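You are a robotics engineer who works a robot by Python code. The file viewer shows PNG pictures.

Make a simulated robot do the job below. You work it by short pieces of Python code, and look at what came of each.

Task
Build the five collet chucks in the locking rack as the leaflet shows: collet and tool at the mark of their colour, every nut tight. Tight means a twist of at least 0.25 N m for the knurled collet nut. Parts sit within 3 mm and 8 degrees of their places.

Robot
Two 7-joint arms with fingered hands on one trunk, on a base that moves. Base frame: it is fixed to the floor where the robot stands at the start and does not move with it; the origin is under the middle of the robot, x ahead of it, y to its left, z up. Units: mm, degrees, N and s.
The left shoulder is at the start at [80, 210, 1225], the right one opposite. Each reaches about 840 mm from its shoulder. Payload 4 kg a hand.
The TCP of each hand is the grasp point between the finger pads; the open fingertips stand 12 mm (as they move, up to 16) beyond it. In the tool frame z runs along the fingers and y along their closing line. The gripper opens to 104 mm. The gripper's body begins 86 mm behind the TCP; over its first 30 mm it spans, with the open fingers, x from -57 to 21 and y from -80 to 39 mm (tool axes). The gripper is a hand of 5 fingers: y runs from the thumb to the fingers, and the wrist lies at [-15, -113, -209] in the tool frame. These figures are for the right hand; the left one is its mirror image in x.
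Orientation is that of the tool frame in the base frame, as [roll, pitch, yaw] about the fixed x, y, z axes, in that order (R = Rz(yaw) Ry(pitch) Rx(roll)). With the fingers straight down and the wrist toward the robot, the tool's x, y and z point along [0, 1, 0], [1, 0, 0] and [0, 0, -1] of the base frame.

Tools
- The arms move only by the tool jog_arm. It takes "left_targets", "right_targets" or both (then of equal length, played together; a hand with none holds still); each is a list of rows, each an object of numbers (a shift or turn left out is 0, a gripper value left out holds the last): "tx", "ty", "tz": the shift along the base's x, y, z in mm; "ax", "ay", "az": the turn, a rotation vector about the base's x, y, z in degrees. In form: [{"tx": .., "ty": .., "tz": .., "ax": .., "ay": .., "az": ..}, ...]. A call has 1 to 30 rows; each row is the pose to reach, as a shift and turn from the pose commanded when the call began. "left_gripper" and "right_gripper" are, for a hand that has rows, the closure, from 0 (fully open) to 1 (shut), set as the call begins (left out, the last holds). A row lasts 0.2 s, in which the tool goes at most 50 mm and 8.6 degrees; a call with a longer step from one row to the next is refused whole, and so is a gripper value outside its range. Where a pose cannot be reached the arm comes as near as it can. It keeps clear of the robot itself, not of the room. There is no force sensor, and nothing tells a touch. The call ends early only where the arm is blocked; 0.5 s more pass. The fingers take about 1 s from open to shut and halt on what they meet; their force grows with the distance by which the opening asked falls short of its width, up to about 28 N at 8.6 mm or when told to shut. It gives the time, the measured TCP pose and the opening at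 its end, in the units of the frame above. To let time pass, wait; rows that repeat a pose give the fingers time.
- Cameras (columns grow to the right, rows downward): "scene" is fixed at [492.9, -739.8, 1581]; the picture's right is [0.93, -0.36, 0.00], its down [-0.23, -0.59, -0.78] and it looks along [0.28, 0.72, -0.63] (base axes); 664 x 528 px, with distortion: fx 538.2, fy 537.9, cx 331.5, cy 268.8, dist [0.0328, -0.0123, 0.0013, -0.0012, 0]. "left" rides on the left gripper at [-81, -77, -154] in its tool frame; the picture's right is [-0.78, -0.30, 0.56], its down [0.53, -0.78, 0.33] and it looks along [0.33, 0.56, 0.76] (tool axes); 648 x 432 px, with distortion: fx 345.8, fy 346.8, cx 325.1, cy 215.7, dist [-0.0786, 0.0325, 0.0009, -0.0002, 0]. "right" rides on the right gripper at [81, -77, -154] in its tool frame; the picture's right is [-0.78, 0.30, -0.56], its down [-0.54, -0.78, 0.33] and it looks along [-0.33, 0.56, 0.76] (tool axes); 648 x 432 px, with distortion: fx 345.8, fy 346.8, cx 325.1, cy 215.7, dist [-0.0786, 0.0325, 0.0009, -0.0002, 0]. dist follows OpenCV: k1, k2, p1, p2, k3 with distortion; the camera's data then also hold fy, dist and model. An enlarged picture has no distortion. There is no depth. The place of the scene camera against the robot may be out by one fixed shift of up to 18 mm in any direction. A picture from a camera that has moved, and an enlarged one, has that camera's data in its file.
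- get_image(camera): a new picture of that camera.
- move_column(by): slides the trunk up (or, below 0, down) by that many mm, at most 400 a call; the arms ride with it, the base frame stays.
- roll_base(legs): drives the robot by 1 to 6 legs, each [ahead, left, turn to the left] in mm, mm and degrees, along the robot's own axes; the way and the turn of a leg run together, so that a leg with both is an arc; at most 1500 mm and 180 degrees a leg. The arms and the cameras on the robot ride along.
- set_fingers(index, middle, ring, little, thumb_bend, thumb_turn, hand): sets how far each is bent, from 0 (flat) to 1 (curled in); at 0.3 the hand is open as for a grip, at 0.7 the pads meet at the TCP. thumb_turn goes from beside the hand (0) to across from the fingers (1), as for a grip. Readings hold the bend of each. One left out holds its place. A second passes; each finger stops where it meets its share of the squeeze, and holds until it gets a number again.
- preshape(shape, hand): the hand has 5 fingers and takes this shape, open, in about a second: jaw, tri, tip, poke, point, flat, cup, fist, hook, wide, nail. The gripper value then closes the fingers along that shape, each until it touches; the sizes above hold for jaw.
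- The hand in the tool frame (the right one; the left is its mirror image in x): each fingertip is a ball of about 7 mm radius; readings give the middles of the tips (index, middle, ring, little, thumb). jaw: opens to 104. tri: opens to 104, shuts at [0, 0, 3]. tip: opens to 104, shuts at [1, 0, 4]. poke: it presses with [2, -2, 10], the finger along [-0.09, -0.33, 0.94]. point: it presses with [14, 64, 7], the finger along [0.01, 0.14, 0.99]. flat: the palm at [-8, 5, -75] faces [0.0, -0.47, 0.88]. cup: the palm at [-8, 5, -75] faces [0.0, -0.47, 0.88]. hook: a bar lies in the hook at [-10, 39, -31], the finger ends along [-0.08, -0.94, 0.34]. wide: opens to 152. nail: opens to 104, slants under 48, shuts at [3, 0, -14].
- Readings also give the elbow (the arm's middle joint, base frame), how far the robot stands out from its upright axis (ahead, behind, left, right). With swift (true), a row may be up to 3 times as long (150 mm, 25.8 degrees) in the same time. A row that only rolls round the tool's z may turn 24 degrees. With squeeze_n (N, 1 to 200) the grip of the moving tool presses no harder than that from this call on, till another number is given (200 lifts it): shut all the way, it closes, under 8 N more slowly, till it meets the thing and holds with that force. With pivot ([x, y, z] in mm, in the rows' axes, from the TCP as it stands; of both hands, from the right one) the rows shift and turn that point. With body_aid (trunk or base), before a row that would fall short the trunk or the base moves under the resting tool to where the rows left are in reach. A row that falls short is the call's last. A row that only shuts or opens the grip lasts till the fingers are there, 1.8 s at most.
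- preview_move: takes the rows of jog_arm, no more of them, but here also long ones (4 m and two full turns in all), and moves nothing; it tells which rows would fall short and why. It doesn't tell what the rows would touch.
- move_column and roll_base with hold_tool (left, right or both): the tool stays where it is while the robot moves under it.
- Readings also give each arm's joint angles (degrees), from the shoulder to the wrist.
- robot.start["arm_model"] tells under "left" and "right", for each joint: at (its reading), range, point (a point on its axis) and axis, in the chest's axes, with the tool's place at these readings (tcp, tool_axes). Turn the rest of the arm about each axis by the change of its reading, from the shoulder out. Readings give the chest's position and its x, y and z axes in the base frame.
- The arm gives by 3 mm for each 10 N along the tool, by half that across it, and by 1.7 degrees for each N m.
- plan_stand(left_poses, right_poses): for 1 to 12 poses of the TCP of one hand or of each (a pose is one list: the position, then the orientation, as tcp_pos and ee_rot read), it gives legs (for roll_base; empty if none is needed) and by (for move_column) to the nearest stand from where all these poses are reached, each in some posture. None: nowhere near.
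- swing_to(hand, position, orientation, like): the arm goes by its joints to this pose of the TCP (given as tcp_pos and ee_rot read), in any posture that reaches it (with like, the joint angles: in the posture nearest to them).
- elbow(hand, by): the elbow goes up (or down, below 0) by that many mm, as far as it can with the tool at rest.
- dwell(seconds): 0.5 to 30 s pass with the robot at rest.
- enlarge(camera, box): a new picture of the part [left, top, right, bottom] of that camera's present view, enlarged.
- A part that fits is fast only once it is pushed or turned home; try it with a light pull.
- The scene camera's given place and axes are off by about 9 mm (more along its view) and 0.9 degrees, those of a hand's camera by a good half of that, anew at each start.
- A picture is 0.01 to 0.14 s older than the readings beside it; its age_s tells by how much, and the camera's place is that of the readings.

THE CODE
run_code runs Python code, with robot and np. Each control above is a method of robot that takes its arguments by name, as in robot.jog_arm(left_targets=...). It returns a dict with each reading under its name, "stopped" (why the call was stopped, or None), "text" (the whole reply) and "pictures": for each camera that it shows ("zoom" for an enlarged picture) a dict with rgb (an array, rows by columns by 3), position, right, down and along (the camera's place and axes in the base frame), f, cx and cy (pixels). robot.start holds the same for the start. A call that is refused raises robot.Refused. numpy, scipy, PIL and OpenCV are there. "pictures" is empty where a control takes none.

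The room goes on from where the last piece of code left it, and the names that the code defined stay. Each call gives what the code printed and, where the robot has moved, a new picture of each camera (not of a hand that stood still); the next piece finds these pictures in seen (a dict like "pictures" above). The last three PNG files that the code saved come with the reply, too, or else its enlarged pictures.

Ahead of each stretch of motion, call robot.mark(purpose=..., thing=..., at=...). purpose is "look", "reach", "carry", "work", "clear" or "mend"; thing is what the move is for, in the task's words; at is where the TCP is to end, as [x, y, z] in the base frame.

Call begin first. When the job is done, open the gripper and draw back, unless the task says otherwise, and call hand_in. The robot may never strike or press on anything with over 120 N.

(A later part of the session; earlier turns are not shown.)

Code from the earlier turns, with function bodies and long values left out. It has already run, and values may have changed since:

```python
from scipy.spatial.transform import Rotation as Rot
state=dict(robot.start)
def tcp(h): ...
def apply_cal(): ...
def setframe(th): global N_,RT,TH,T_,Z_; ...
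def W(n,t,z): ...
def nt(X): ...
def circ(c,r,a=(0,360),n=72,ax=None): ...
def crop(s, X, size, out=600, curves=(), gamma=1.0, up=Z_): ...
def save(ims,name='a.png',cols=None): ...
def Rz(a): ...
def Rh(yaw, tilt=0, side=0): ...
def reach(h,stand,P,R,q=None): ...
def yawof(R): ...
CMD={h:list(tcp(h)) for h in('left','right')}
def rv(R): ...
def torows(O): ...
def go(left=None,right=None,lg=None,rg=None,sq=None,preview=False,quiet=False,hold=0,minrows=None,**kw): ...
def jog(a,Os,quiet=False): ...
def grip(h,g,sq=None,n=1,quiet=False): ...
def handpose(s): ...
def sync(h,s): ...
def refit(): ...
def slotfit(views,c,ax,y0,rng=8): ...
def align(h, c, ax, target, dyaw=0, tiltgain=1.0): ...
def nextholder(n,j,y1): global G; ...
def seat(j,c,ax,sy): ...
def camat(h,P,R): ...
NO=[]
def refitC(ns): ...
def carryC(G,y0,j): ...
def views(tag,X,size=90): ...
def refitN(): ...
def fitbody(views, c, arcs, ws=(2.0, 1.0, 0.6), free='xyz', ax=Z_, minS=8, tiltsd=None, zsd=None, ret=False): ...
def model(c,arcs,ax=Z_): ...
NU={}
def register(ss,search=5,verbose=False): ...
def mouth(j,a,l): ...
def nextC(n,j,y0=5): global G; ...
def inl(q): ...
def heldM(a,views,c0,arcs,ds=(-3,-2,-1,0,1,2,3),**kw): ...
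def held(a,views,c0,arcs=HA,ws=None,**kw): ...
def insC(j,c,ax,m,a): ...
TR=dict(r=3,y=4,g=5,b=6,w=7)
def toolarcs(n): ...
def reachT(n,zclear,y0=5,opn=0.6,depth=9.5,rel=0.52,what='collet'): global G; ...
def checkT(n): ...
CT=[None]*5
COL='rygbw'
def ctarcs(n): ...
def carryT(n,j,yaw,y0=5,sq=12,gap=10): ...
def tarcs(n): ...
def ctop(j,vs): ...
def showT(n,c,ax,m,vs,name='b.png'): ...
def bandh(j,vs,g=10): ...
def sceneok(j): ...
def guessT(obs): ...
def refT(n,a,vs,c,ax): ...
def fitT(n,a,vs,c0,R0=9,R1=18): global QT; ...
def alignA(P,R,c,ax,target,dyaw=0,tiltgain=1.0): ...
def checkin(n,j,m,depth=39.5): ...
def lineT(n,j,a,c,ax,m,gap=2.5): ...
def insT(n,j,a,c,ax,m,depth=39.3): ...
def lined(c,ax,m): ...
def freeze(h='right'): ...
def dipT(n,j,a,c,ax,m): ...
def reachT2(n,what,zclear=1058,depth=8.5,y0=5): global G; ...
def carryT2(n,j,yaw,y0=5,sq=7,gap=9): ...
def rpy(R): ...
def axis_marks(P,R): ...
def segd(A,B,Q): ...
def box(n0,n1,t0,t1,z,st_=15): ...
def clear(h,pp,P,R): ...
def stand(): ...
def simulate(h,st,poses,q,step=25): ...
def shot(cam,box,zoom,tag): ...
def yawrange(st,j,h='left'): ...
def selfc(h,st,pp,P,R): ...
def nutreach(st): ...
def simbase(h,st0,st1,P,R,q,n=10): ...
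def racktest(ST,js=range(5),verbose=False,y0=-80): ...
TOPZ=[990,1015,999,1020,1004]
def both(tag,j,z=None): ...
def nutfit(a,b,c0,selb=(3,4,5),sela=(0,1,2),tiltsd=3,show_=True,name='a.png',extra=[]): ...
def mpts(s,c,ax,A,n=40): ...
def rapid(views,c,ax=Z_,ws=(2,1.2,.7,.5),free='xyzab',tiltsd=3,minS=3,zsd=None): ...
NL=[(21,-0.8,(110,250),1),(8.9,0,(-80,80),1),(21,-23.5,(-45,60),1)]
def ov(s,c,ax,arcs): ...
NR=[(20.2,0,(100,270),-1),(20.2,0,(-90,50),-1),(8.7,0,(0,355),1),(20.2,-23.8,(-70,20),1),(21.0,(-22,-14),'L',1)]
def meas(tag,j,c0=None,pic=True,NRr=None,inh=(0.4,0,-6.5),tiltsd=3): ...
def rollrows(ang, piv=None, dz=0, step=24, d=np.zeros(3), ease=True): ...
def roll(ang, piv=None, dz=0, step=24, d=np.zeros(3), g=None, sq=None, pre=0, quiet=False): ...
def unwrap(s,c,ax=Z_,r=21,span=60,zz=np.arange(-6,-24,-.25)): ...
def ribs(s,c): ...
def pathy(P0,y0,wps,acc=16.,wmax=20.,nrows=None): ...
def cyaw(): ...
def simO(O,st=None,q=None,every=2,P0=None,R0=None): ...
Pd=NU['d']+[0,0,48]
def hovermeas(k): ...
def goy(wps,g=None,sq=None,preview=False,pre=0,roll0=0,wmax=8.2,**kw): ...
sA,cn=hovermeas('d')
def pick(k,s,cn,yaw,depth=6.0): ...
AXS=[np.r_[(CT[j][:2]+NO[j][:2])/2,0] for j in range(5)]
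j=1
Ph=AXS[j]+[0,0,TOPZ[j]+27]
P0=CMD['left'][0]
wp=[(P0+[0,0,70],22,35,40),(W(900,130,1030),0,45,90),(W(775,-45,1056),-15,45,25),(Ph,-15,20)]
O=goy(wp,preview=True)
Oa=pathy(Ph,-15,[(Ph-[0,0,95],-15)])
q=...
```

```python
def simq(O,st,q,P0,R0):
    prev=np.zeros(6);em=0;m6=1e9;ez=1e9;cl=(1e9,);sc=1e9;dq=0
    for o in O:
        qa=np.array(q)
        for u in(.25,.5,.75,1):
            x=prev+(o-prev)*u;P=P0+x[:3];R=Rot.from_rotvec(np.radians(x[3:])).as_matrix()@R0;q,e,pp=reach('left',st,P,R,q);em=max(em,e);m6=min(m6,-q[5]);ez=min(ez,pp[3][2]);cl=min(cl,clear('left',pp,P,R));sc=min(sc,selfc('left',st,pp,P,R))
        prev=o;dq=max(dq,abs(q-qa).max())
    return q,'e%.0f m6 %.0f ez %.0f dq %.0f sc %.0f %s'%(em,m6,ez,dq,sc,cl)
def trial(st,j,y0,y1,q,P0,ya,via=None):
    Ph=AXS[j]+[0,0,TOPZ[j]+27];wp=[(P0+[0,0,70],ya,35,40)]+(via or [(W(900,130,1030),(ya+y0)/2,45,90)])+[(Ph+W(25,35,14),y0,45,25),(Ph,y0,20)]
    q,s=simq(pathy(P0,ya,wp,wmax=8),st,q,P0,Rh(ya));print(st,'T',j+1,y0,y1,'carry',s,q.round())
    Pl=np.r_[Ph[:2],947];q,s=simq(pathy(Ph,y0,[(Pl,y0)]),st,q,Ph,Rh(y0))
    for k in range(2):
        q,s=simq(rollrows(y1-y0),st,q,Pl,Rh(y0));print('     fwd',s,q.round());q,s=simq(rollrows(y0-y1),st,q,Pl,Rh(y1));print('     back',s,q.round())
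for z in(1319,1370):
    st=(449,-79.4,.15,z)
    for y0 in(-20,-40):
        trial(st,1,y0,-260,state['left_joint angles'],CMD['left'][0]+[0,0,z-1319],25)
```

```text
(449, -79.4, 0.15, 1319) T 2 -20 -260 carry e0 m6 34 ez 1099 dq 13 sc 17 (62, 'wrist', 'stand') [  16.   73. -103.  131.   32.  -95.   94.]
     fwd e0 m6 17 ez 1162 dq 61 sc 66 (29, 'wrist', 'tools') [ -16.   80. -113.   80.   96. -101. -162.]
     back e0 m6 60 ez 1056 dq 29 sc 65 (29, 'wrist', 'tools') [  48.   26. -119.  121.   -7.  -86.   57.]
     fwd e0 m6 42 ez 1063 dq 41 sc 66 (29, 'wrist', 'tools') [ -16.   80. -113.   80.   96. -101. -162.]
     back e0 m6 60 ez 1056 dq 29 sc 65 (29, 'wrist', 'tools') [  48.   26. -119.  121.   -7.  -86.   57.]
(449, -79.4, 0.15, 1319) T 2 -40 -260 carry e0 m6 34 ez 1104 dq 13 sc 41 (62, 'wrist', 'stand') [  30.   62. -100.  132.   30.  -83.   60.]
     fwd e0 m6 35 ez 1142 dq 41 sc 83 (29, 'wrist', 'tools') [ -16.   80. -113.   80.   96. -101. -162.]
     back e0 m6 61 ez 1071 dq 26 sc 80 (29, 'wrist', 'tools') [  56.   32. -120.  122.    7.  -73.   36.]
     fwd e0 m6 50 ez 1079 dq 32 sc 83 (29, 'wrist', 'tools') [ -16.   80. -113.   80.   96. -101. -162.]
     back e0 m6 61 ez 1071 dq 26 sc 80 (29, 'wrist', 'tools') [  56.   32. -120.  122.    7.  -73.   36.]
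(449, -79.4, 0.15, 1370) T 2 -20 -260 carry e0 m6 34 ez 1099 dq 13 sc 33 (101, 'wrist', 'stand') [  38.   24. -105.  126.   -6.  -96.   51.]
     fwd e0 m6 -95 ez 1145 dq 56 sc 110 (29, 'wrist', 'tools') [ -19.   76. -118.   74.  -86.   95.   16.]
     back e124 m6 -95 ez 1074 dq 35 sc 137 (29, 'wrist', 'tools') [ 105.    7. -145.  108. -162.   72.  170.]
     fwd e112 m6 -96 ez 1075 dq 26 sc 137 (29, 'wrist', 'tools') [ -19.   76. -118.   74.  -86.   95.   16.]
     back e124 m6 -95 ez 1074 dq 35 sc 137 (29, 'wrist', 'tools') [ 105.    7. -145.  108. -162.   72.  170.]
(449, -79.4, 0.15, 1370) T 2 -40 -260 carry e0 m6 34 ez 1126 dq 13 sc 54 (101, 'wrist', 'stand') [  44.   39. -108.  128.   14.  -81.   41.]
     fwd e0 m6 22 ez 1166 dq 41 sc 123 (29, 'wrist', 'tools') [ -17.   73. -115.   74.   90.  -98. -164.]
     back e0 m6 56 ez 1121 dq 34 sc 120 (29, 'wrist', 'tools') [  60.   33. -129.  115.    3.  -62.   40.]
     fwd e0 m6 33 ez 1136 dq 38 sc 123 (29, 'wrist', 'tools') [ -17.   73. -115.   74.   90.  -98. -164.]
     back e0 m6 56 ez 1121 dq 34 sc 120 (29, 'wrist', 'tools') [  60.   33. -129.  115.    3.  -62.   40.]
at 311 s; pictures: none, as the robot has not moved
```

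```python
wp=[(P0+[0,0,70],20,35,40),(W(900,130,1030),-15,45,90),(Ph+W(25,35,14),-35,45,25),(Ph,-35,20)]
robot.mark(purpose='carry',thing='collet nut',at=[float(x) for x in AXS[j]+[0,0,949]])
r=goy(wp);print(nt(state['left_elbow']),state["left joints allow a turn about the tool's z of"])
a,b,c,ax=meas('hover T2',1,inh=(0.6,-0.2,-6.1),pic=False)
def toolpic(j,a,b,c,ax,size=110,dz=-30):
    A=np.r_[(CT[j][:2]+NO[j][:2])/2,0];ex=[(circ(A+[0,0,z],TR[COL[j]] if isinstance(TR,dict) else TR[j],n=14),(0,255,0)) for z in(950,TOPZ[j]-3)]
    save([crop(a,c+[0,0,dz],size,700,ov(a,c,ax,NL)+ex,gamma=.6),crop(b,c+[0,0,dz],size,700,ov(b,c,ax,NR)+ex,gamma=.6)])
toolpic(1,a,b,c,ax)
```

```text
left rows 17 t 316.1 ntz [ 746.77  -84.71 1041.4 ] ypr [-34.75   0.1   -0.4 ] err [-0.74  1.05 -0.6 ] [-0.27  0.31  0.25] open 33.0 q [27.3, 60.0, -99.6, 132.8, 27.1, -88.9, 66.0]
[ 752.37  269.09 1171.3 ] [240.0, -30.0]
matched [70, 65] [70, 64] pruned 1 table z 799.71 rack z 885.91
frame moved [-0.01  0.02  0.01]
nut [ 748.34  -85.33 1047.62] off [0.84 0.41] tilt [ 0.28 -0.57] in hand [ 0.5   0.57 -6.25] [-0.59  0.44] 156 {(189, 0): (21, -0.22, 0.19), (189, 1): (35, 0.01, 0.13), (189, 2): (34, 0.14, 0.19), (190, 0): (33, -0.01, 0.07), (190, 1): (38, 0.0, 0.04), (190, 2): (39, -0.02, 0.09), (190, 3): (40, -0.09, 0.16), (190, 4): (18, -0.05, 0.04)}
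  tips [-9.3, 22.7, 3.9] [8.6, 23.0, 5.0] [0.3, -25.7, 2.6] hand [ 747.56  -85.43 1041.37] [-34.78   0.12  -0.29]
at 316 s; pictures: scene, left, a.png
```

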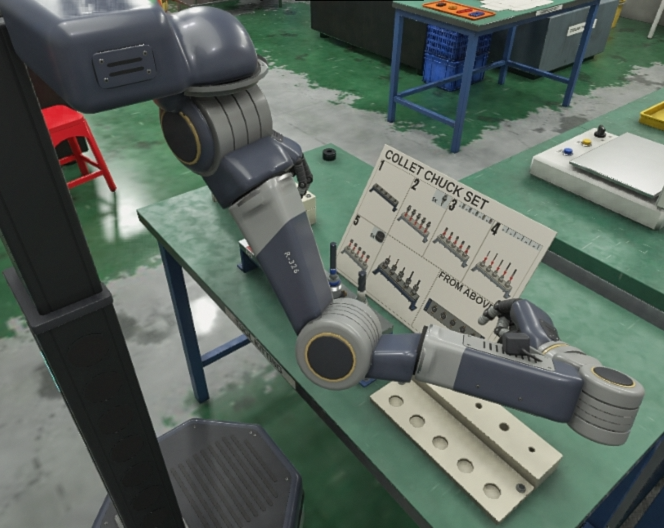

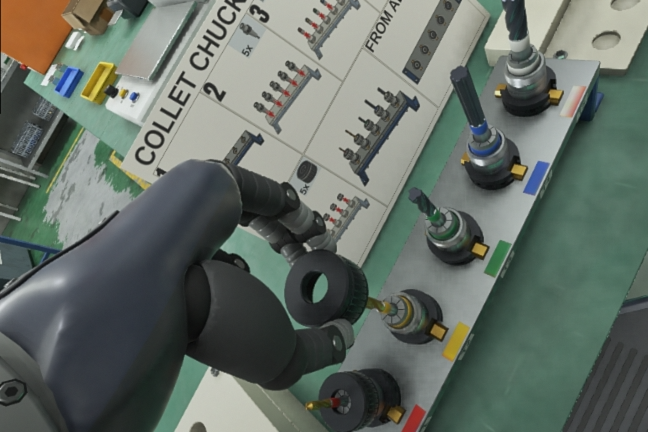

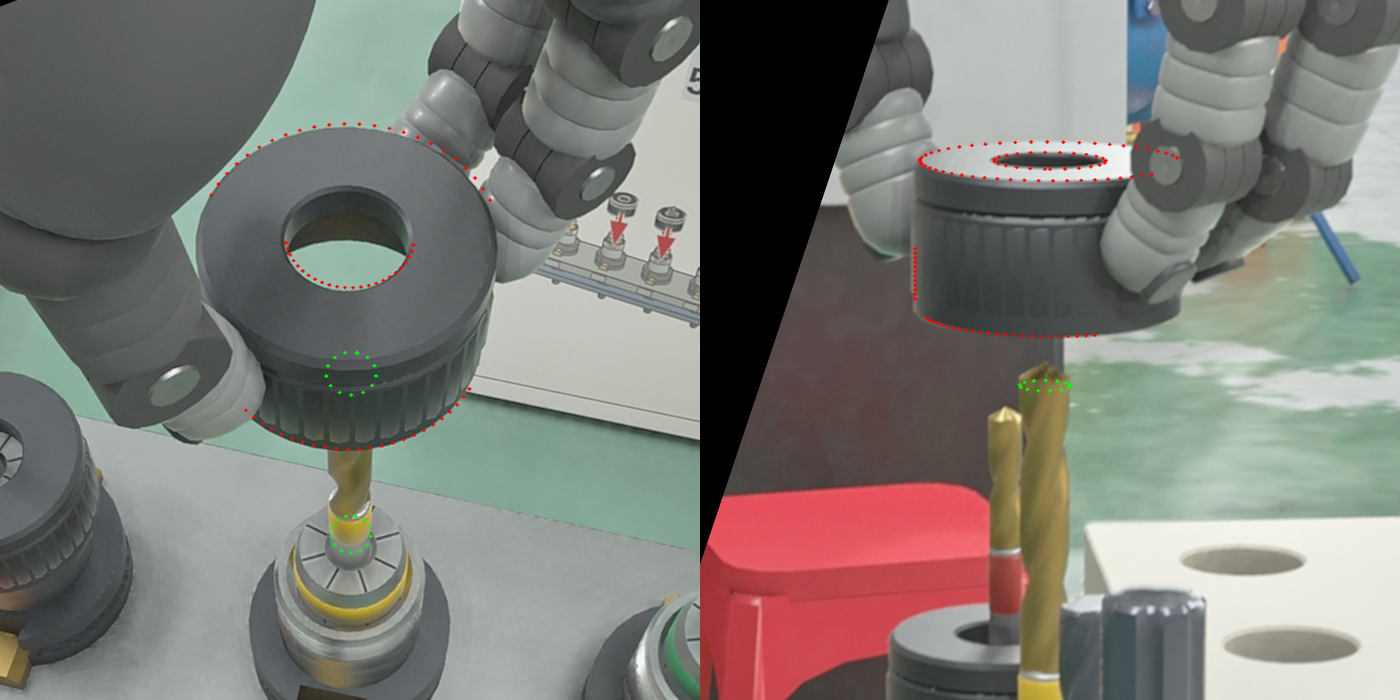

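```python
def lower(j,a,c,ax,z=957.5,v=18):
    sync('left',a);A=np.r_[(CT[j][:2]+NO[j][:2])/2,0]
    P1,R1=align('left',c,ax,A+[0,0,TOPZ[j]+26],tiltgain=.5);P2=P1+[0,0,z-TOPZ[j]-26]
    return go(left=[(P1,R1,10,4),(P2,R1,v)])
r=lower(1,a,c,ax);print(nt(state['left_elbow']),state["left joints allow a turn about the tool's z of"])
a,b,c,ax=meas('low T2',1,inh=(0.6,0.3,-6.2),pic=False);toolpic(1,a,b,c,ax,130,22)
```

```text
sync left [ 0.05  0.32 -0.63] [-0.17  0.26  0.22]
left rows 6 t 317.8 ntz [746.45 -84.4  951.8 ] ypr [-34.75  -0.3   -0.3 ] err [-0.29  1.47  0.54] [ 0.03 -0.2   0.03] open 33.0 q [34.6, 54.4, -121.0, 123.7, 9.3, -73.8, 70.8]
[ 724.13  286.98 1156.3 ] [60.0, -50.0]
matched [44, 65] [44, 64] pruned 2 table z 799.73 rack z 885.95
frame moved [0.01 0.02 0.02]
nut [746.34 -84.89 957.86] off [-1.19  0.84] tilt [ 0.64 -0.44] in hand [ 0.52  0.1  -6.27] [-0.29  1.1 ] 156 {(191, 0): (37, -0.09, 0.04), (191, 1): (34, 0.07, 0.1), (191, 2): (38, -0.18, 0.03), (192, 0): (19, -0.0, 0.09), (192, 1): (23, -0.07, 0.08), (192, 2): (24, 0.01, 0.08), (192, 3): (35, -0.01, 0.08), (192, 4): (19, -0.01, 0.0)}
  tips [-9.3, 22.7, 3.9] [8.6, 23.0, 5.0] [0.3, -25.7, 2.6] hand [745.97 -85.31 951.59] [-34.75  -0.33  -0.29]
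at 318 s; pictures: scene, left, a.png
```

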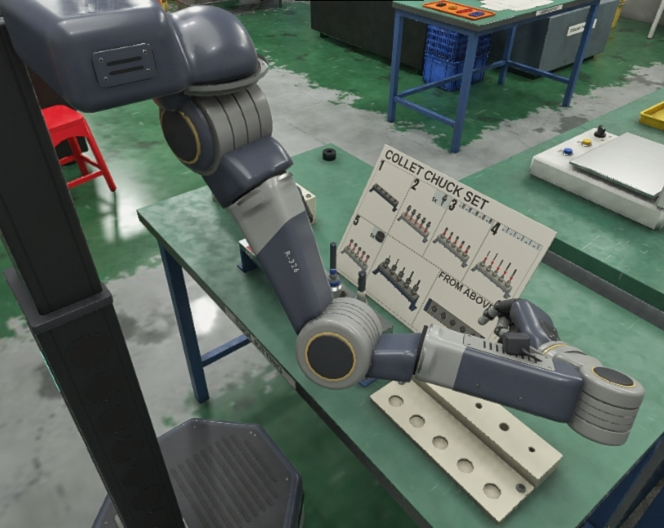

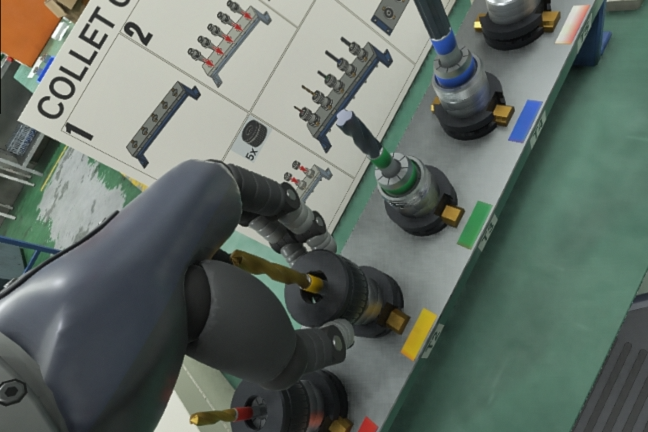

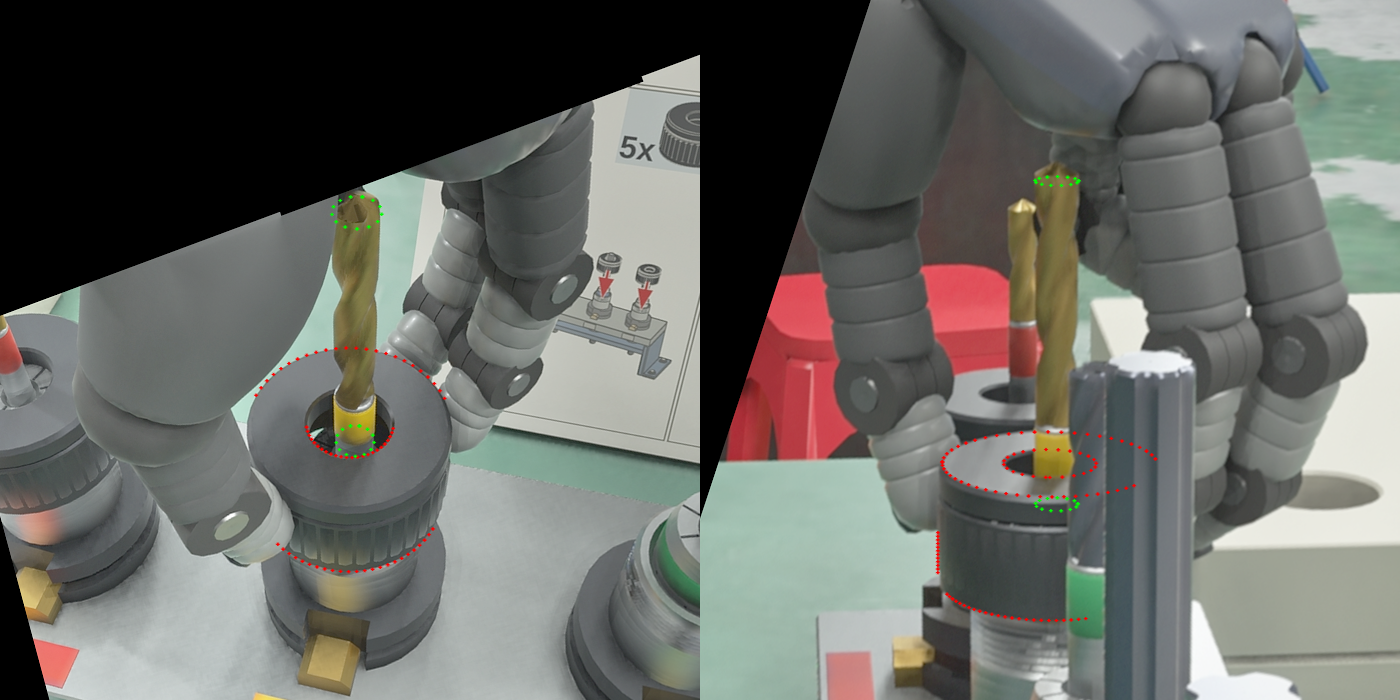

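```python
def seat(j,a,c,ax,z=953.4):
    sync('left',a);A=np.r_[(CT[j][:2]+NO[j][:2])/2,0];P1,R1=align('left',c,ax,A+[0,0,z],tiltgain=.5);P0=CMD['left'][0]
    O=np.array([np.r_[(P1-P0)*[1,1,u],rv(R1@CMD['left'][1].T)] for u in(.15,.55,1)]);return jog({'left_targets':torows(O)},{'left':O})
r=seat(1,a,c,ax)
a,b,c,ax=meas('seat T2',1,c0=AXS[1]+[0,0,955.5])
O=rollrows(-225);r=robot.preview_move(left_targets=torows(O));print(r['text'][:200]);print(simq(O,stand(),state['left_joint angles'],*CMD['left']))
```

```text
sync left [-0.77  0.57  0.34] [ 0.03 -0.22  0.03]
left rows 3 t 318.6 ntz [748.12 -87.52 948.7 ] ypr [-34.75  -0.7   -0.4 ] err [ 0.93 -1.35  1.57] [-0.08  0.08  0.  ] open 33.2 q [34.8, 54.1, -121.5, 123.2, 8.4, -73.1, 71.0]
matched [40, 65] [43, 64] pruned 2 table z 799.74 rack z 885.96
frame moved [0.01 0.02 0.  ]
nut [747.16 -85.72 955.68] off [-0.37  0.01] tilt [0.69 0.12] in hand [ 0.39 -0.27 -6.73] [0.13 1.22] 139 {(193, 0): (39, -0.06, 0.05), (193, 1): (38, 0.1, 0.04), (193, 2): (37, -0.18, 0.05), (194, 0): (23, -0.07, 0.24), (194, 1): (25, -0.07, 0.06), (194, 2): (29, 0.05, 0.13), (194, 3): (33, -0.07, 0.17), (194, 4): (18, 0.04, 0.04)}
  tips [-8.4, 22.0, 4.3] [8.6, 23.0, 5.0] [-1.4, -25.7, 3.1] hand [747.2  -86.27 948.96] [-34.76  -0.72  -0.36]
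every row is in reach
left fingertips at the last pose, as now bent (base frame): [[739.0, 156.0, 944.0], [722.0, 149.0, 944.0], [721.0, 116.0, 1012.0], [710.0, 110.0, 1018.0], [753.0, 110.0, 944.0]]
(array([ -16.54,   80.16, -113.4 ,   79.43,   95.81, -101.28, -161.98]), "e0 m6 23 ez 1160 dq 46 sc 79 (27, 'wrist', 'tools')")
at 319 s; pictures: scene, a.png
```

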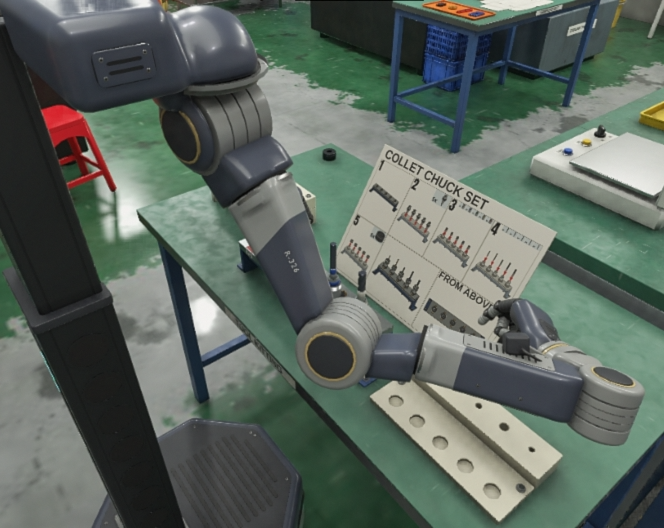

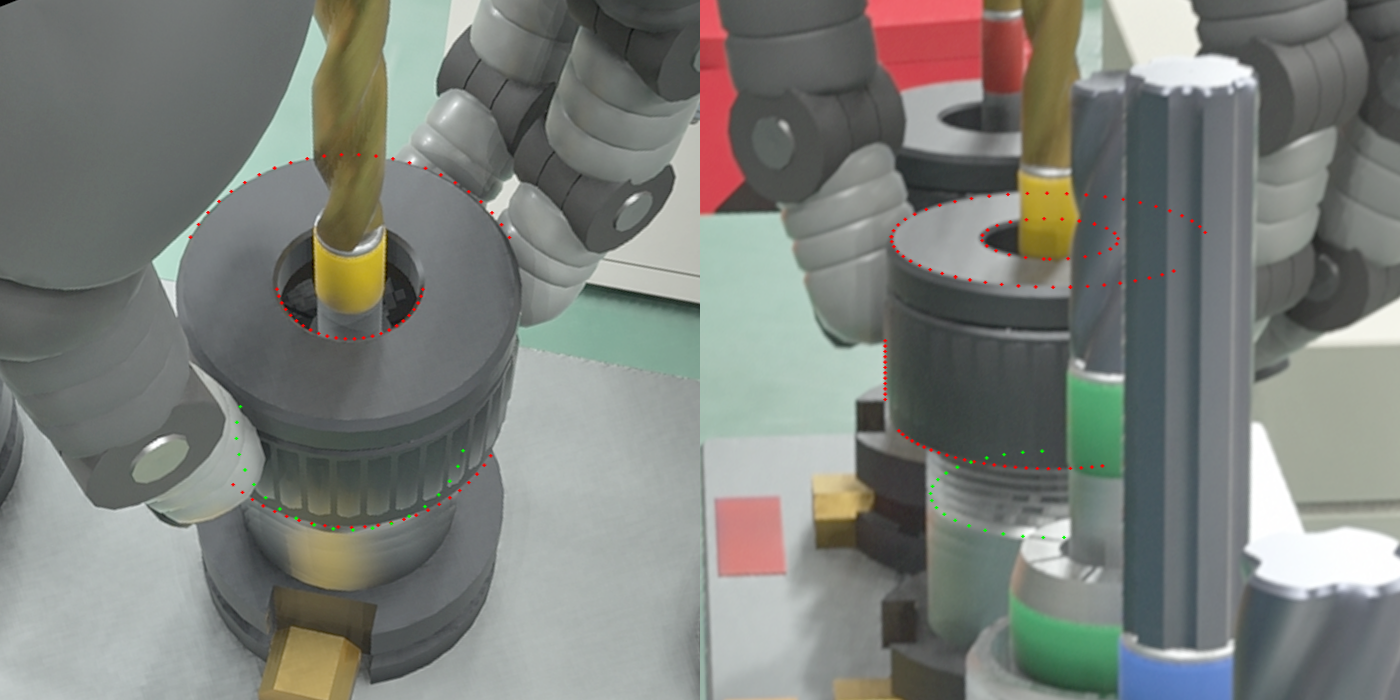

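```python
def startrows(ang,piv,dz):
    st=[4,8,11,13,14,15,16,19];rem=abs(ang)-sum(st)-13;n=int(np.ceil(rem/23.9));st+=[rem/n]*n+[13];u=np.cumsum(st)/abs(ang)
    return np.array([np.r_[piv-Rz(ang*x)@piv+np.array([0,0,dz])*x,0,0,ang*x] for x in u])
robot.mark(purpose='work',thing='collet nut',at=[float(x) for x in CMD['left'][0]])
piv=(AXS[1]-CMD['left'][0])*[1,1,0];print(piv)
O=startrows(-228,piv*.6,-.5);r=jog({'left_targets':torows(O)},{'left':O});print(nt(state['left_elbow']),state["left joints allow a turn about the tool's z of"],state['left_fingertips'])
O=rollrows(243);r=robot.preview_move(left_targets=torows(O));print(r['text'][:200]);print(simq(O,stand(),state['left_joint angles'],*CMD['left']))
```

```text
[ 0.19  0.49 -0.  ]
left rows 14 t 322.3 ntz [748.73 -85.82 947.5 ] ypr [97.26 -1.1  -0.5 ] err [1.03 0.08 0.87] [ 0.41 -0.16  0.  ] open 34.1 q [-24.0, 92.5, -129.0, 81.2, -69.4, 88.8, 14.4]
[ 810.57   24.22 1341.4 ] [130.0, -170.0] [[-9.2, 21.7, 5.2], [8.3, 23.5, 3.9], [24.3, -4.8, -64.4], [36.6, -4.5, -70.8], [1.7, -25.7, 3.2]]
every row is in reach
left fingertips at the last pose, as now bent (base frame): [[763.0, 124.0, 943.0], [765.0, 140.0, 943.0], [737.0, 159.0, 1012.0], [737.0, 171.0, 1018.0], [715.0, 135.0, 943.0]]
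(array([ 105.  ,    4.48, -145.  ,  117.53, -162.  ,   82.01,  170.  ]), "e137 m6 -95 ez 1019 dq 40 sc 96 (27, 'wrist', 'tools')")
at 322 s; pictures: scene, left
```

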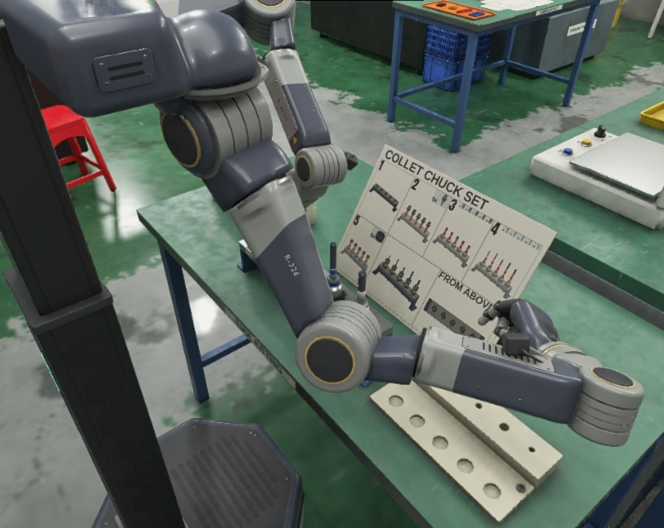

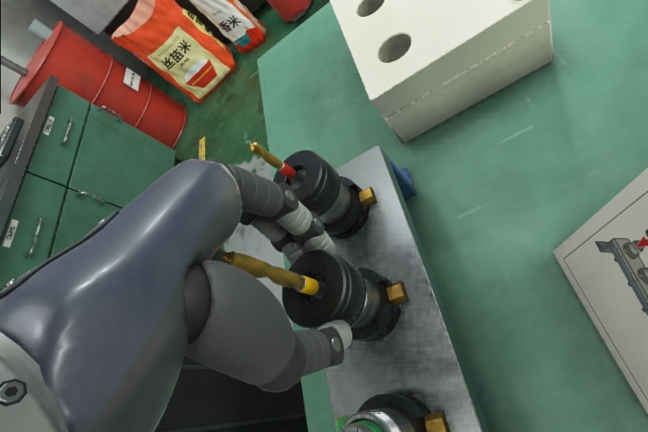

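```python
roll(243,dz=.8,d=W(-.3,0,0),g=.47,pre=2)
a,b,c,ax=meas('back T2',1,c0=AXS[1]+[0,0,954.7],pic=False);ZN=[c[2]];toolpic(1,a,b,c,ax,130,22);print(nt(state['left_elbow']),state["left joints allow a turn about the tool's z of"])
```

```text
roll 243 rows 13 dt 4.0 ntz [747.15 -86.91 948.3 ] yaw [-20.05  -0.9   -0.2 ] err [-0.25 -1.01  0.87] [ 0.02 -0.2  -0.3 ] open 55.4 tips [[-6.9, 35.3, 3.7], [9.3, 35.4, 4.2], [0.7, -36.8, 3.6]] q [2.1, 83.4, -132.1, 121.8, 22.6, -77.8, 124.6]
matched [39, 64] [38, 63] pruned 1 table z 799.75 rack z 885.96
frame moved [-0.01  0.01  0.01]
nut [747.44 -85.61 954.63] off [-0.09  0.11] tilt [0.51 0.24] in hand [ 1.3  -0.66 -6.67] [0.23 1.28] 142 {(195, 0): (36, -0.14, 0.11), (195, 1): (36, 0.07, 0.11), (195, 2): (39, -0.08, 0.06), (196, 0): (23, 0.0, 0.17), (196, 1): (22, -0.03, 0.04), (196, 2): (32, 0.0, 0.13), (196, 3): (28, 0.04, 0.12), (196, 4): (19, -0.02, 0.08)}
  tips [-6.9, 35.3, 3.7] [9.3, 35.4, 4.2] [0.7, -36.8, 3.6] hand [747.7  -87.11 947.97] [-20.09  -0.88  -0.17]
[ 830.49  157.02 1299.1 ] [360.0, -80.0]
at 326 s; pictures: scene, left, a.png
```

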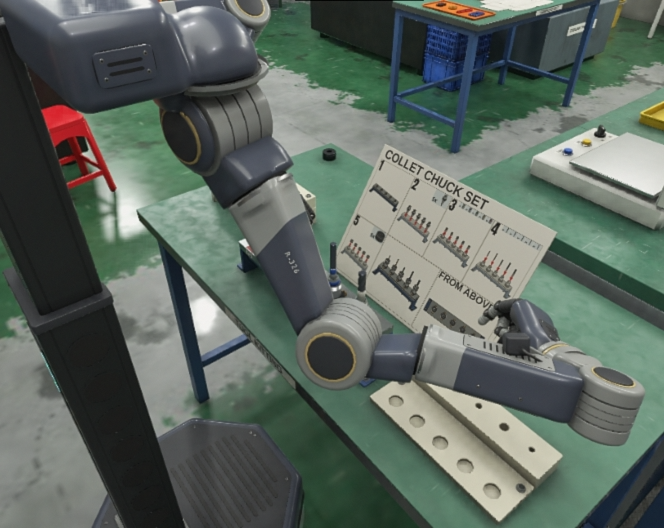

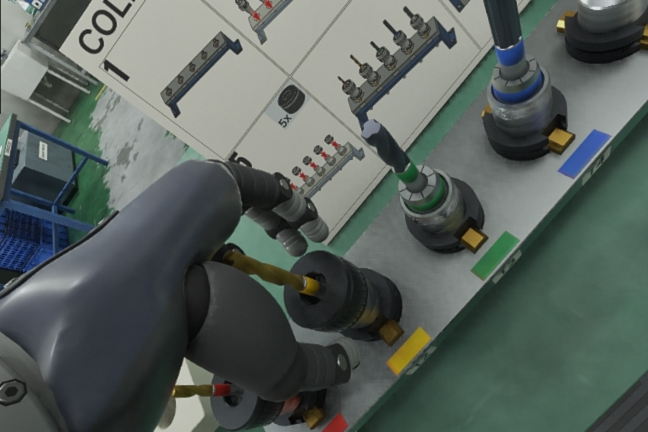

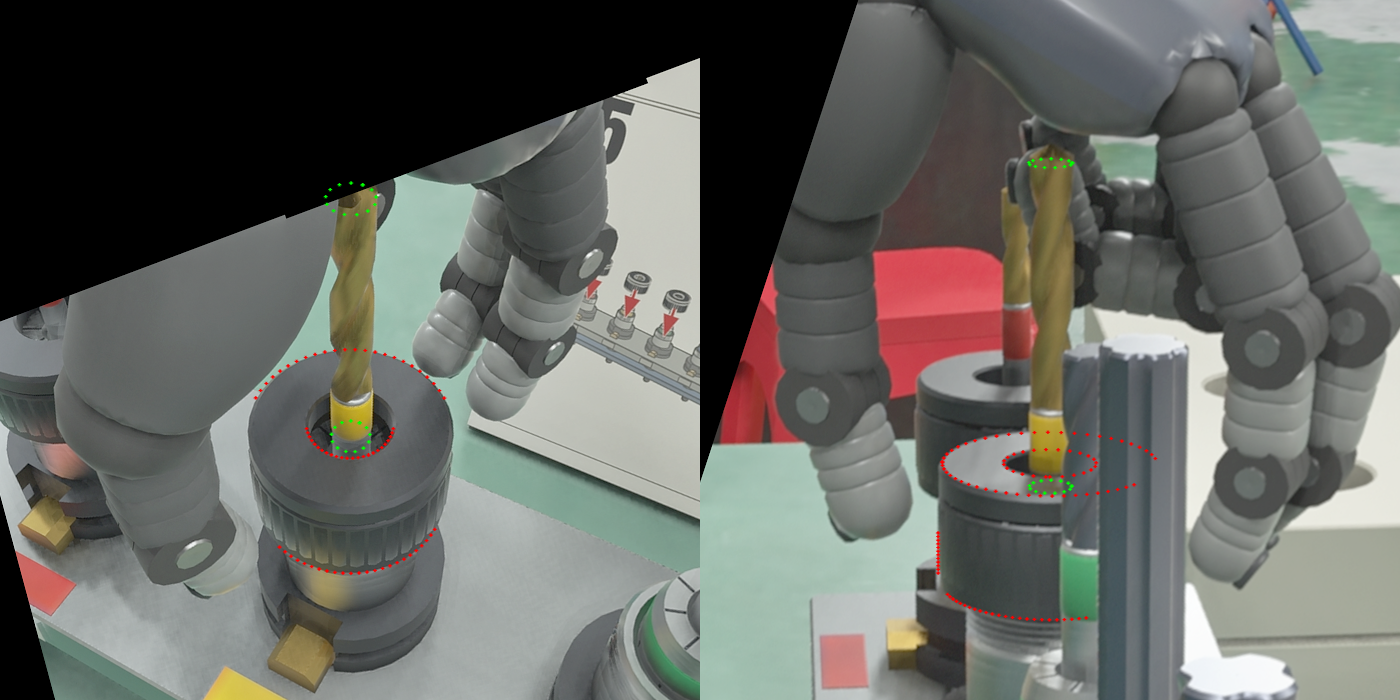

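```python
O=rollrows(-315);r=robot.preview_move(left_targets=torows(O));print(r['text'][:200]);q=simO(O);q=simO(rollrows(315),q=q,R0=Rz(-315)@CMD['left'][1])
```

```text
every row is in reach
left fingertips at the last pose, as now bent (base frame): [[772.0, 150.0, 944.0], [761.0, 163.0, 944.0], [718.0, 147.0, 1002.0], [710.0, 154.0, 1009.0], [714.0, 109.0, 944.0]]
   0 [747. -86. 947.] -32 err 0 [  16.   77. -129.  123.   15.  -69.  103.] elbow [ 805.  226. 1267.] (33, 'wrist', 'tools') 72
   2 [747. -86. 947.] -77 err 0 [  25.   89. -132.  116.   30.  -21.   54.] elbow [ 791.  269. 1330.] (33, 'wrist', 'tools') 130
   4 [747. -86. 947.] -121 err 0 [   8.  102. -143.   99.   -6.   25.   72.] elbow [ 810.  183. 1397.] (33, 'wrist', 'tools') 169
   6 [747. -86. 947.] -166 err 0 [   6.   86. -121.   82.  -48.   66.   70.] elbow [ 821.  181. 1309.] (33, 'wrist', 'tools') 206
   8 [747. -86. 947.] 149 err 0 [  -6.   80. -112.   73.  -65.   92.   46.] elbow [ 822.  116. 1275.] (34, 'wrist', 'tools') 188
   10 [747. -86. 947.] 105 err 0 [ -17.   84. -117.   79.  -78.   97.   20.] elbow [ 816.   58. 1296.] (28, 'wrist', 'tools') 154
   12 [747. -86. 947.] 60 err 0 [ -22.   88. -124.   94.  -97.   94.   -2.] elbow [ 810.   34. 1321.] (34, 'wrist', 'tools') 84
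   14 [747. -86. 947.] 25 err 0 [ -19.   90. -129.  108. -118.   89.  -18.] elbow [ 814.   47. 1330.] (33, 'wrist', 'tools') 59
   0 [747. -86. 947.] 38 err 0 [ -20.   87. -125.  103. -112.   93.  -13.] elbow [ 813.   45. 1318.] (33, 'wrist', 'tools') 65
   2 [747. -86. 947.] 82 err 0 [ -20.   85. -119.   85.  -88.   98.    9.] elbow [ 813.   45. 1303.] (32, 'wrist', 'tools') 115
   4 [747. -86. 947.] 127 err 0 [ -13.   82. -115.   74.  -70.   96.   32.] elbow [ 820.   82. 1286.] (32, 'wrist', 'tools') 181
   6 [747. -86. 947.] 172 err 0 [   2.   77. -109.   76.  -63.   86.   61.] elbow [ 818.  160. 1260.] (33, 'wrist', 'tools') 196
   8 [747. -86. 947.] -144 err 0 [  21.   71. -106.   89.  -70.   66.   96.] elbow [ 784.  253. 1230.] (33, 'wrist', 'tools') 202
   10 [747. -86. 947.] -99 err 0 [  38.   67. -112.  108. -100.   44.  148.] elbow [ 732.  318. 1209.] (33, 'wrist', 'tools') 144
   12 [747. -86. 947.] -54 err 3 [  96.   14. -136.  121. -162.   73.  170.] elbow [ 502.  215. 1032.] (33, 'wrist', 'tools') 100
   13 [747. -86. 947.] -32 err 90 [ 105.    8. -145.  119. -162.   79.  170.] elbow [ 500.  181. 1024.] (33, 'wrist', 'tools') 101
   14 [747. -86. 947.] -20 err 136 [ 105.    5. -145.  117. -162.   82.  170.] elbow [ 504.  166. 1021.] (33, 'wrist', 'tools') 104
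at 326 s; pictures: scene
```

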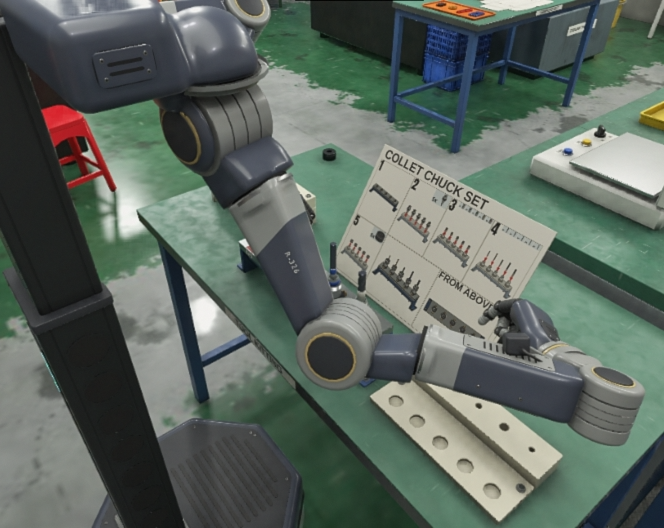

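```python
def okrows(O):
    t=robot.preview_move(left_targets=torows(O))['text']
    if not t.startswith('every row'): print('PREVIEW:',t[:500]);return False
    return True
def cycle(j,ang,dzf=-2.0,dzb=1.0,back=None,pic=False):
    A=np.r_[(CT[j][:2]+NO[j][:2])/2,0];back=back or ang
    if not okrows(rollrows(-ang)): return False
    roll(-ang,dz=dzf,g=1.0,sq=14,pre=3);e1=(tcp('left')[0]-A)*[1,1,0]
    if not okrows(rollrows(back)): return False
    roll(back,dz=dzb,d=-.3*e1*(np.linalg.norm(e1)>.8),g=.47,pre=2)
    global a,b,c,ax
    a,b,c,ax=meas('back',j,c0=A+[0,0,ZN[-1]-ang/240],pic=pic);ZN.append(c[2]);print('Z',np.round(ZN,2))
    return ZN[-2]-ZN[-1]>.7*ang/240
for k in range(2):
    if not cycle(1,315): break
toolpic(1,a,b,c,ax,130,22)
```

```text
roll -315 rows 17 dt 3.8 ntz [748.86 -86.8  945.8 ] yaw [25.16 -0.9  -0.4 ] err [ 1.46 -0.9   0.37] [-0.02 -0.22 -0.1 ] open 31.1 tips [[-9.5, 19.7, 4.7], [9.1, 20.4, 4.2], [1.0, -27.9, 3.0]] q [-23.6, 94.1, -133.2, 108.5, -114.0, 84.2, -14.5]
roll 315 rows 16 dt 5.2 ntz [747.57 -85.89 946.2 ] yaw [-19.74  -0.7   -0.5 ] err [ 0.57 -0.31 -0.23] [-0.2   0.09  0.  ] open 55.9 tips [[-7.7, 34.5, 3.8], [9.1, 35.4, 4.1], [-0.5, -35.7, 3.4]] q [3.5, 81.6, -131.8, 121.4, 21.3, -78.0, 123.4]
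matched [38, 66] [37, 66] pruned 1 table z 799.75 rack z 885.96
frame moved [-0.01  0.01  0.  ]
nut [747.39 -85.25 953.7 ] off [-0.13  0.46] tilt [0.26 0.22] in hand [ 0.99 -0.19 -7.58] [-0.2   0.85] 122 {(197, 0): (35, -0.23, 0.1), (197, 1): (34, 0.1, 0.15), (197, 2): (38, -0.08, 0.06), (198, 0): (24, -0.15, 0.2), (198, 1): (22, -0.04, 0.09), (198, 2): (30, 0.04, 0.09), (198, 3): (23, -0.07, 0.1), (198, 4): (18, 0.05, 0.0)}
  tips [-7.7, 34.5, 3.8] [9.1, 35.4, 4.1] [-0.5, -35.7, 3.4] hand [747.3  -86.34 946.14] [-19.81  -0.68  -0.49]
Z [954.63 953.7 ]
roll -315 rows 17 dt 4.0 ntz [749.11 -88.03 945.  ] yaw [25.05 -0.9  -0.1 ] err [ 2.12 -2.45  0.57] [ 0.25 -0.09 -0.2 ] open 32.8 tips [[-8.9, 21.7, 4.8], [8.7, 23.0, 4.2], [0.0, -26.0, 3.2]] q [-23.6, 92.9, -133.1, 107.9, -114.8, 84.7, -14.6]
roll 315 rows 16 dt 5.3 ntz [746.88 -86.42 944.6 ] yaw [-19.84  -0.7   -0.5 ] err [ 0.36 -1.54 -0.83] [-0.2   0.09 -0.1 ] open 55.3 tips [[-7.5, 35.1, 4.3], [8.4, 34.3, 3.5], [0.1, -35.8, 2.8]] q [3.8, 81.3, -131.6, 121.6, 21.1, -78.3, 122.9]
matched [37, 65] [37, 64] pruned 1 table z 799.71 rack z 885.92
frame moved [-0.   -0.01 -0.04]
nut [746.61 -84.9  952.57] off [-0.92  0.81] tilt [0.53 0.27] in hand [ 0.91 -0.17 -7.42] [-0.08  1.15] 130 {(199, 0): (37, -0.14, 0.1), (199, 1): (33, 0.03, 0.07), (199, 2): (39, -0.23, 0.07), (200, 0): (22, -0.08, 0.09), (200, 1): (25, 0.04, 0.08), (200, 2): (25, 0.01, 0.08), (200, 3): (29, -0.14, 0.09), (200, 4): (13, 0.03, 0.0)}
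  tips [-7.5, 35.1, 4.3] [8.4, 34.3, 3.5] [0.1, -35.8, 2.8] hand [746.52 -85.91 945.16] [-19.9   -0.75  -0.51]
Z [954.63 953.7  952.57]
at 345 s; pictures: scene, a.png
```

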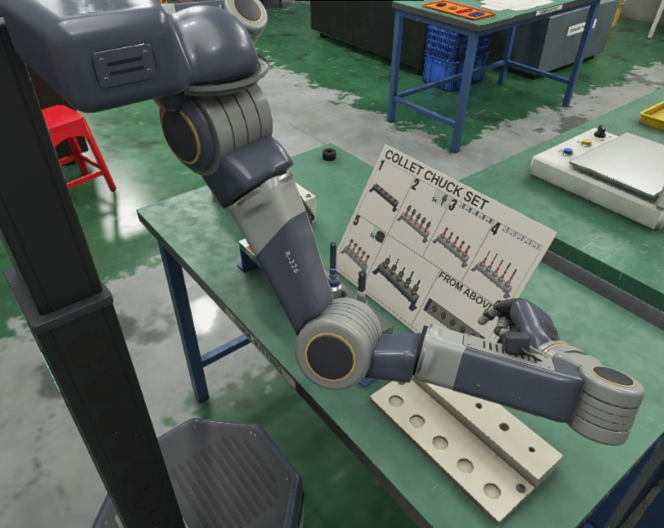

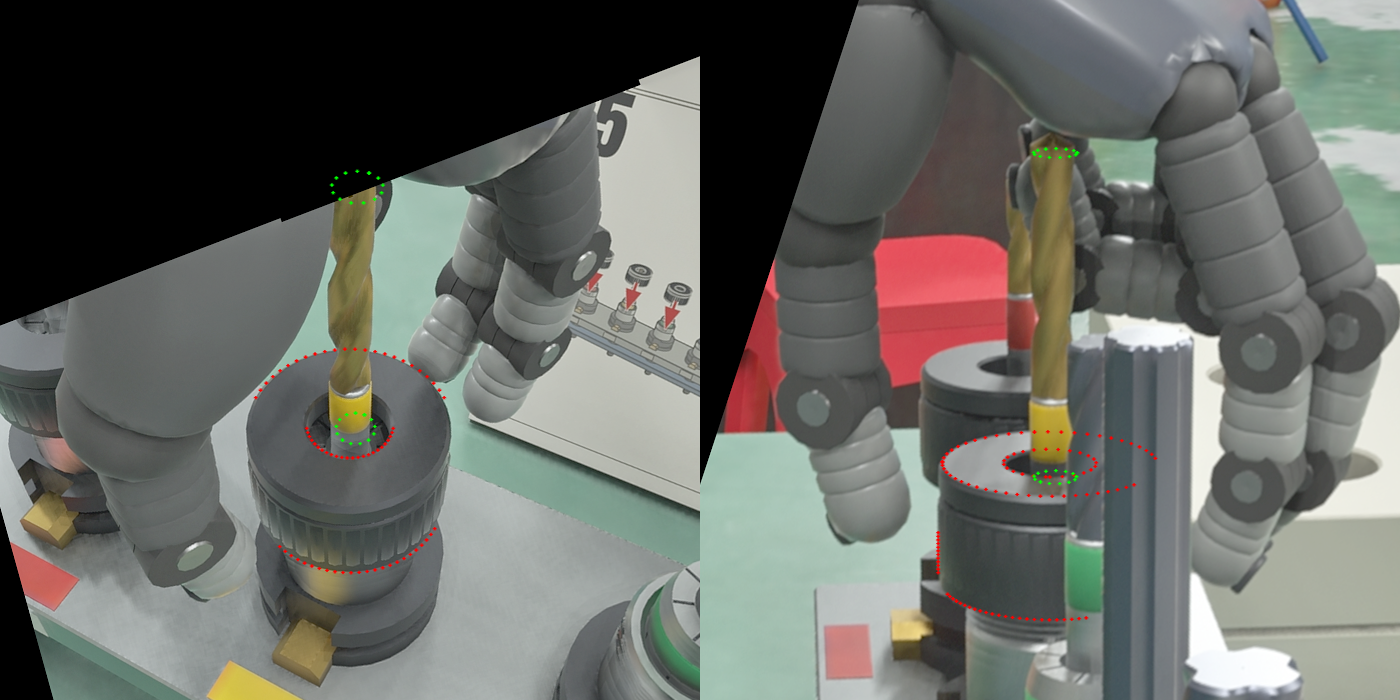

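```python
def zrows(y0,y1,dz=0,d=np.zeros(3),pre=0,slow=None,vs=12,endslow=0,vmax=23.9):
    # roll from yaw y0 to y1 with eased ends, a slow zone, and an optional slow finish
    sg=np.sign(y1-y0);p=0.6*np.arange(1,pre+1)**1.5;s0=p[-1] if pre else 0;Ltot=abs(y1-y0);S=np.linspace(s0,Ltot,400);Y=y0+sg*S;v=np.full(400,vmax)
    if slow: v[(Y<=max(slow))&(Y>=min(slow))]=vs
    if endslow: v[S>Ltot-endslow]=8
    v[0]=7;v[-1]=5;ds=S[1]-S[0];acc=11
    for i in range(1,400): v[i]=min(v[i],np.sqrt(v[i-1]**2+2*acc*ds))
    for i in range(398,-1,-1): v[i]=min(v[i],np.sqrt(v[i+1]**2+2*acc*ds))
    T=np.r_[0,np.cumsum(ds/((v[1:]+v[:-1])/2))];n=int(np.ceil(T[-1]));s=np.r_[p,np.interp(np.linspace(0,T[-1],n+1)[1:],T,S)]
    return np.c_[np.outer(s/Ltot,np.array(d)+[0,0,dz]),np.zeros((len(s),2)),sg*s]
def rollto(y1,g=None,sq=None,check=True,**kw):
    global YAW
    O=zrows(YAW,y1,**kw)
    if check and not okrows(O): return False
    a_={'left_targets':torows(O)}
    if g is not None: a_['left_gripper']=g
    if sq is not None: a_['squeeze_n']=sq
    t0=state['t'];r=jog(a_,{'left':O},True);P,R=tcp('left');YAW=y1
    print('to',y1,'rows',len(O),'dt %.1f'%(state['t']-t0),'ntz',nt(P),'yaw',yawof(R),'err',nt(P-CMD['left'][0]),nt(rv(R@CMD['left'][1].T)),'open',state['left_opening'],'tips',[state['left_fingertips'][i] for i in(0,1,4)],'q',state['left_joint angles'])
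    return not r.get('stopped')
YAW=cyaw();print(YAW,nt(CMD['left'][0]))
rollto(-335,g=1.0,sq=14,pre=4,slow=(-65,-135),dz=-.8,d=W(-.3,.3,0))
a,b,c,ax=meas('end T2',1,c0=AXS[1]+[0,0,951.3],pic=False);ZN.append(c[2]);toolpic(1,a,b,c,ax,130,22)
```

```text
-19.746590779849377 [746.52 -84.88 945.43]
to -335 rows 22 dt 4.8 ntz [746.3  -86.97 944.4 ] yaw [24.85 -1.    0.  ] err [ 0.08 -2.39 -0.23] [ 0.38 -0.14 -0.15] open 33.8 tips [[-8.6, 21.6, 4.0], [9.1, 23.7, 4.2], [0.6, -26.5, 3.1]] q [-23.8, 93.4, -133.2, 108.4, -114.5, 84.6, -14.5]
matched [30, 66] [29, 64] pruned 1 table z 799.69 rack z 885.91
frame moved [-0.   -0.02 -0.02]
nut [746.05 -84.33 951.5 ] off [-1.48  1.41] tilt [-0.22  0.59] in hand [ 2.72 -0.47 -7.31] [0.6  1.03] 115 {(201, 0): (24, -0.23, 0.13), (201, 1): (35, 0.17, 0.15), (201, 2): (37, -0.01, 0.03), (202, 0): (22, -0.02, 0.07), (202, 1): (24, -0.08, 0.1), (202, 2): (27, 0.01, 0.11), (202, 3): (32, 0.01, 0.17)}
  tips [-8.6, 21.6, 4.0] [9.1, 23.7, 4.2] [0.6, -26.5, 3.1] hand [747.73 -86.56 944.2 ] [24.89 -0.98 -0.03]
at 350 s; pictures: scene, left, a.png
```

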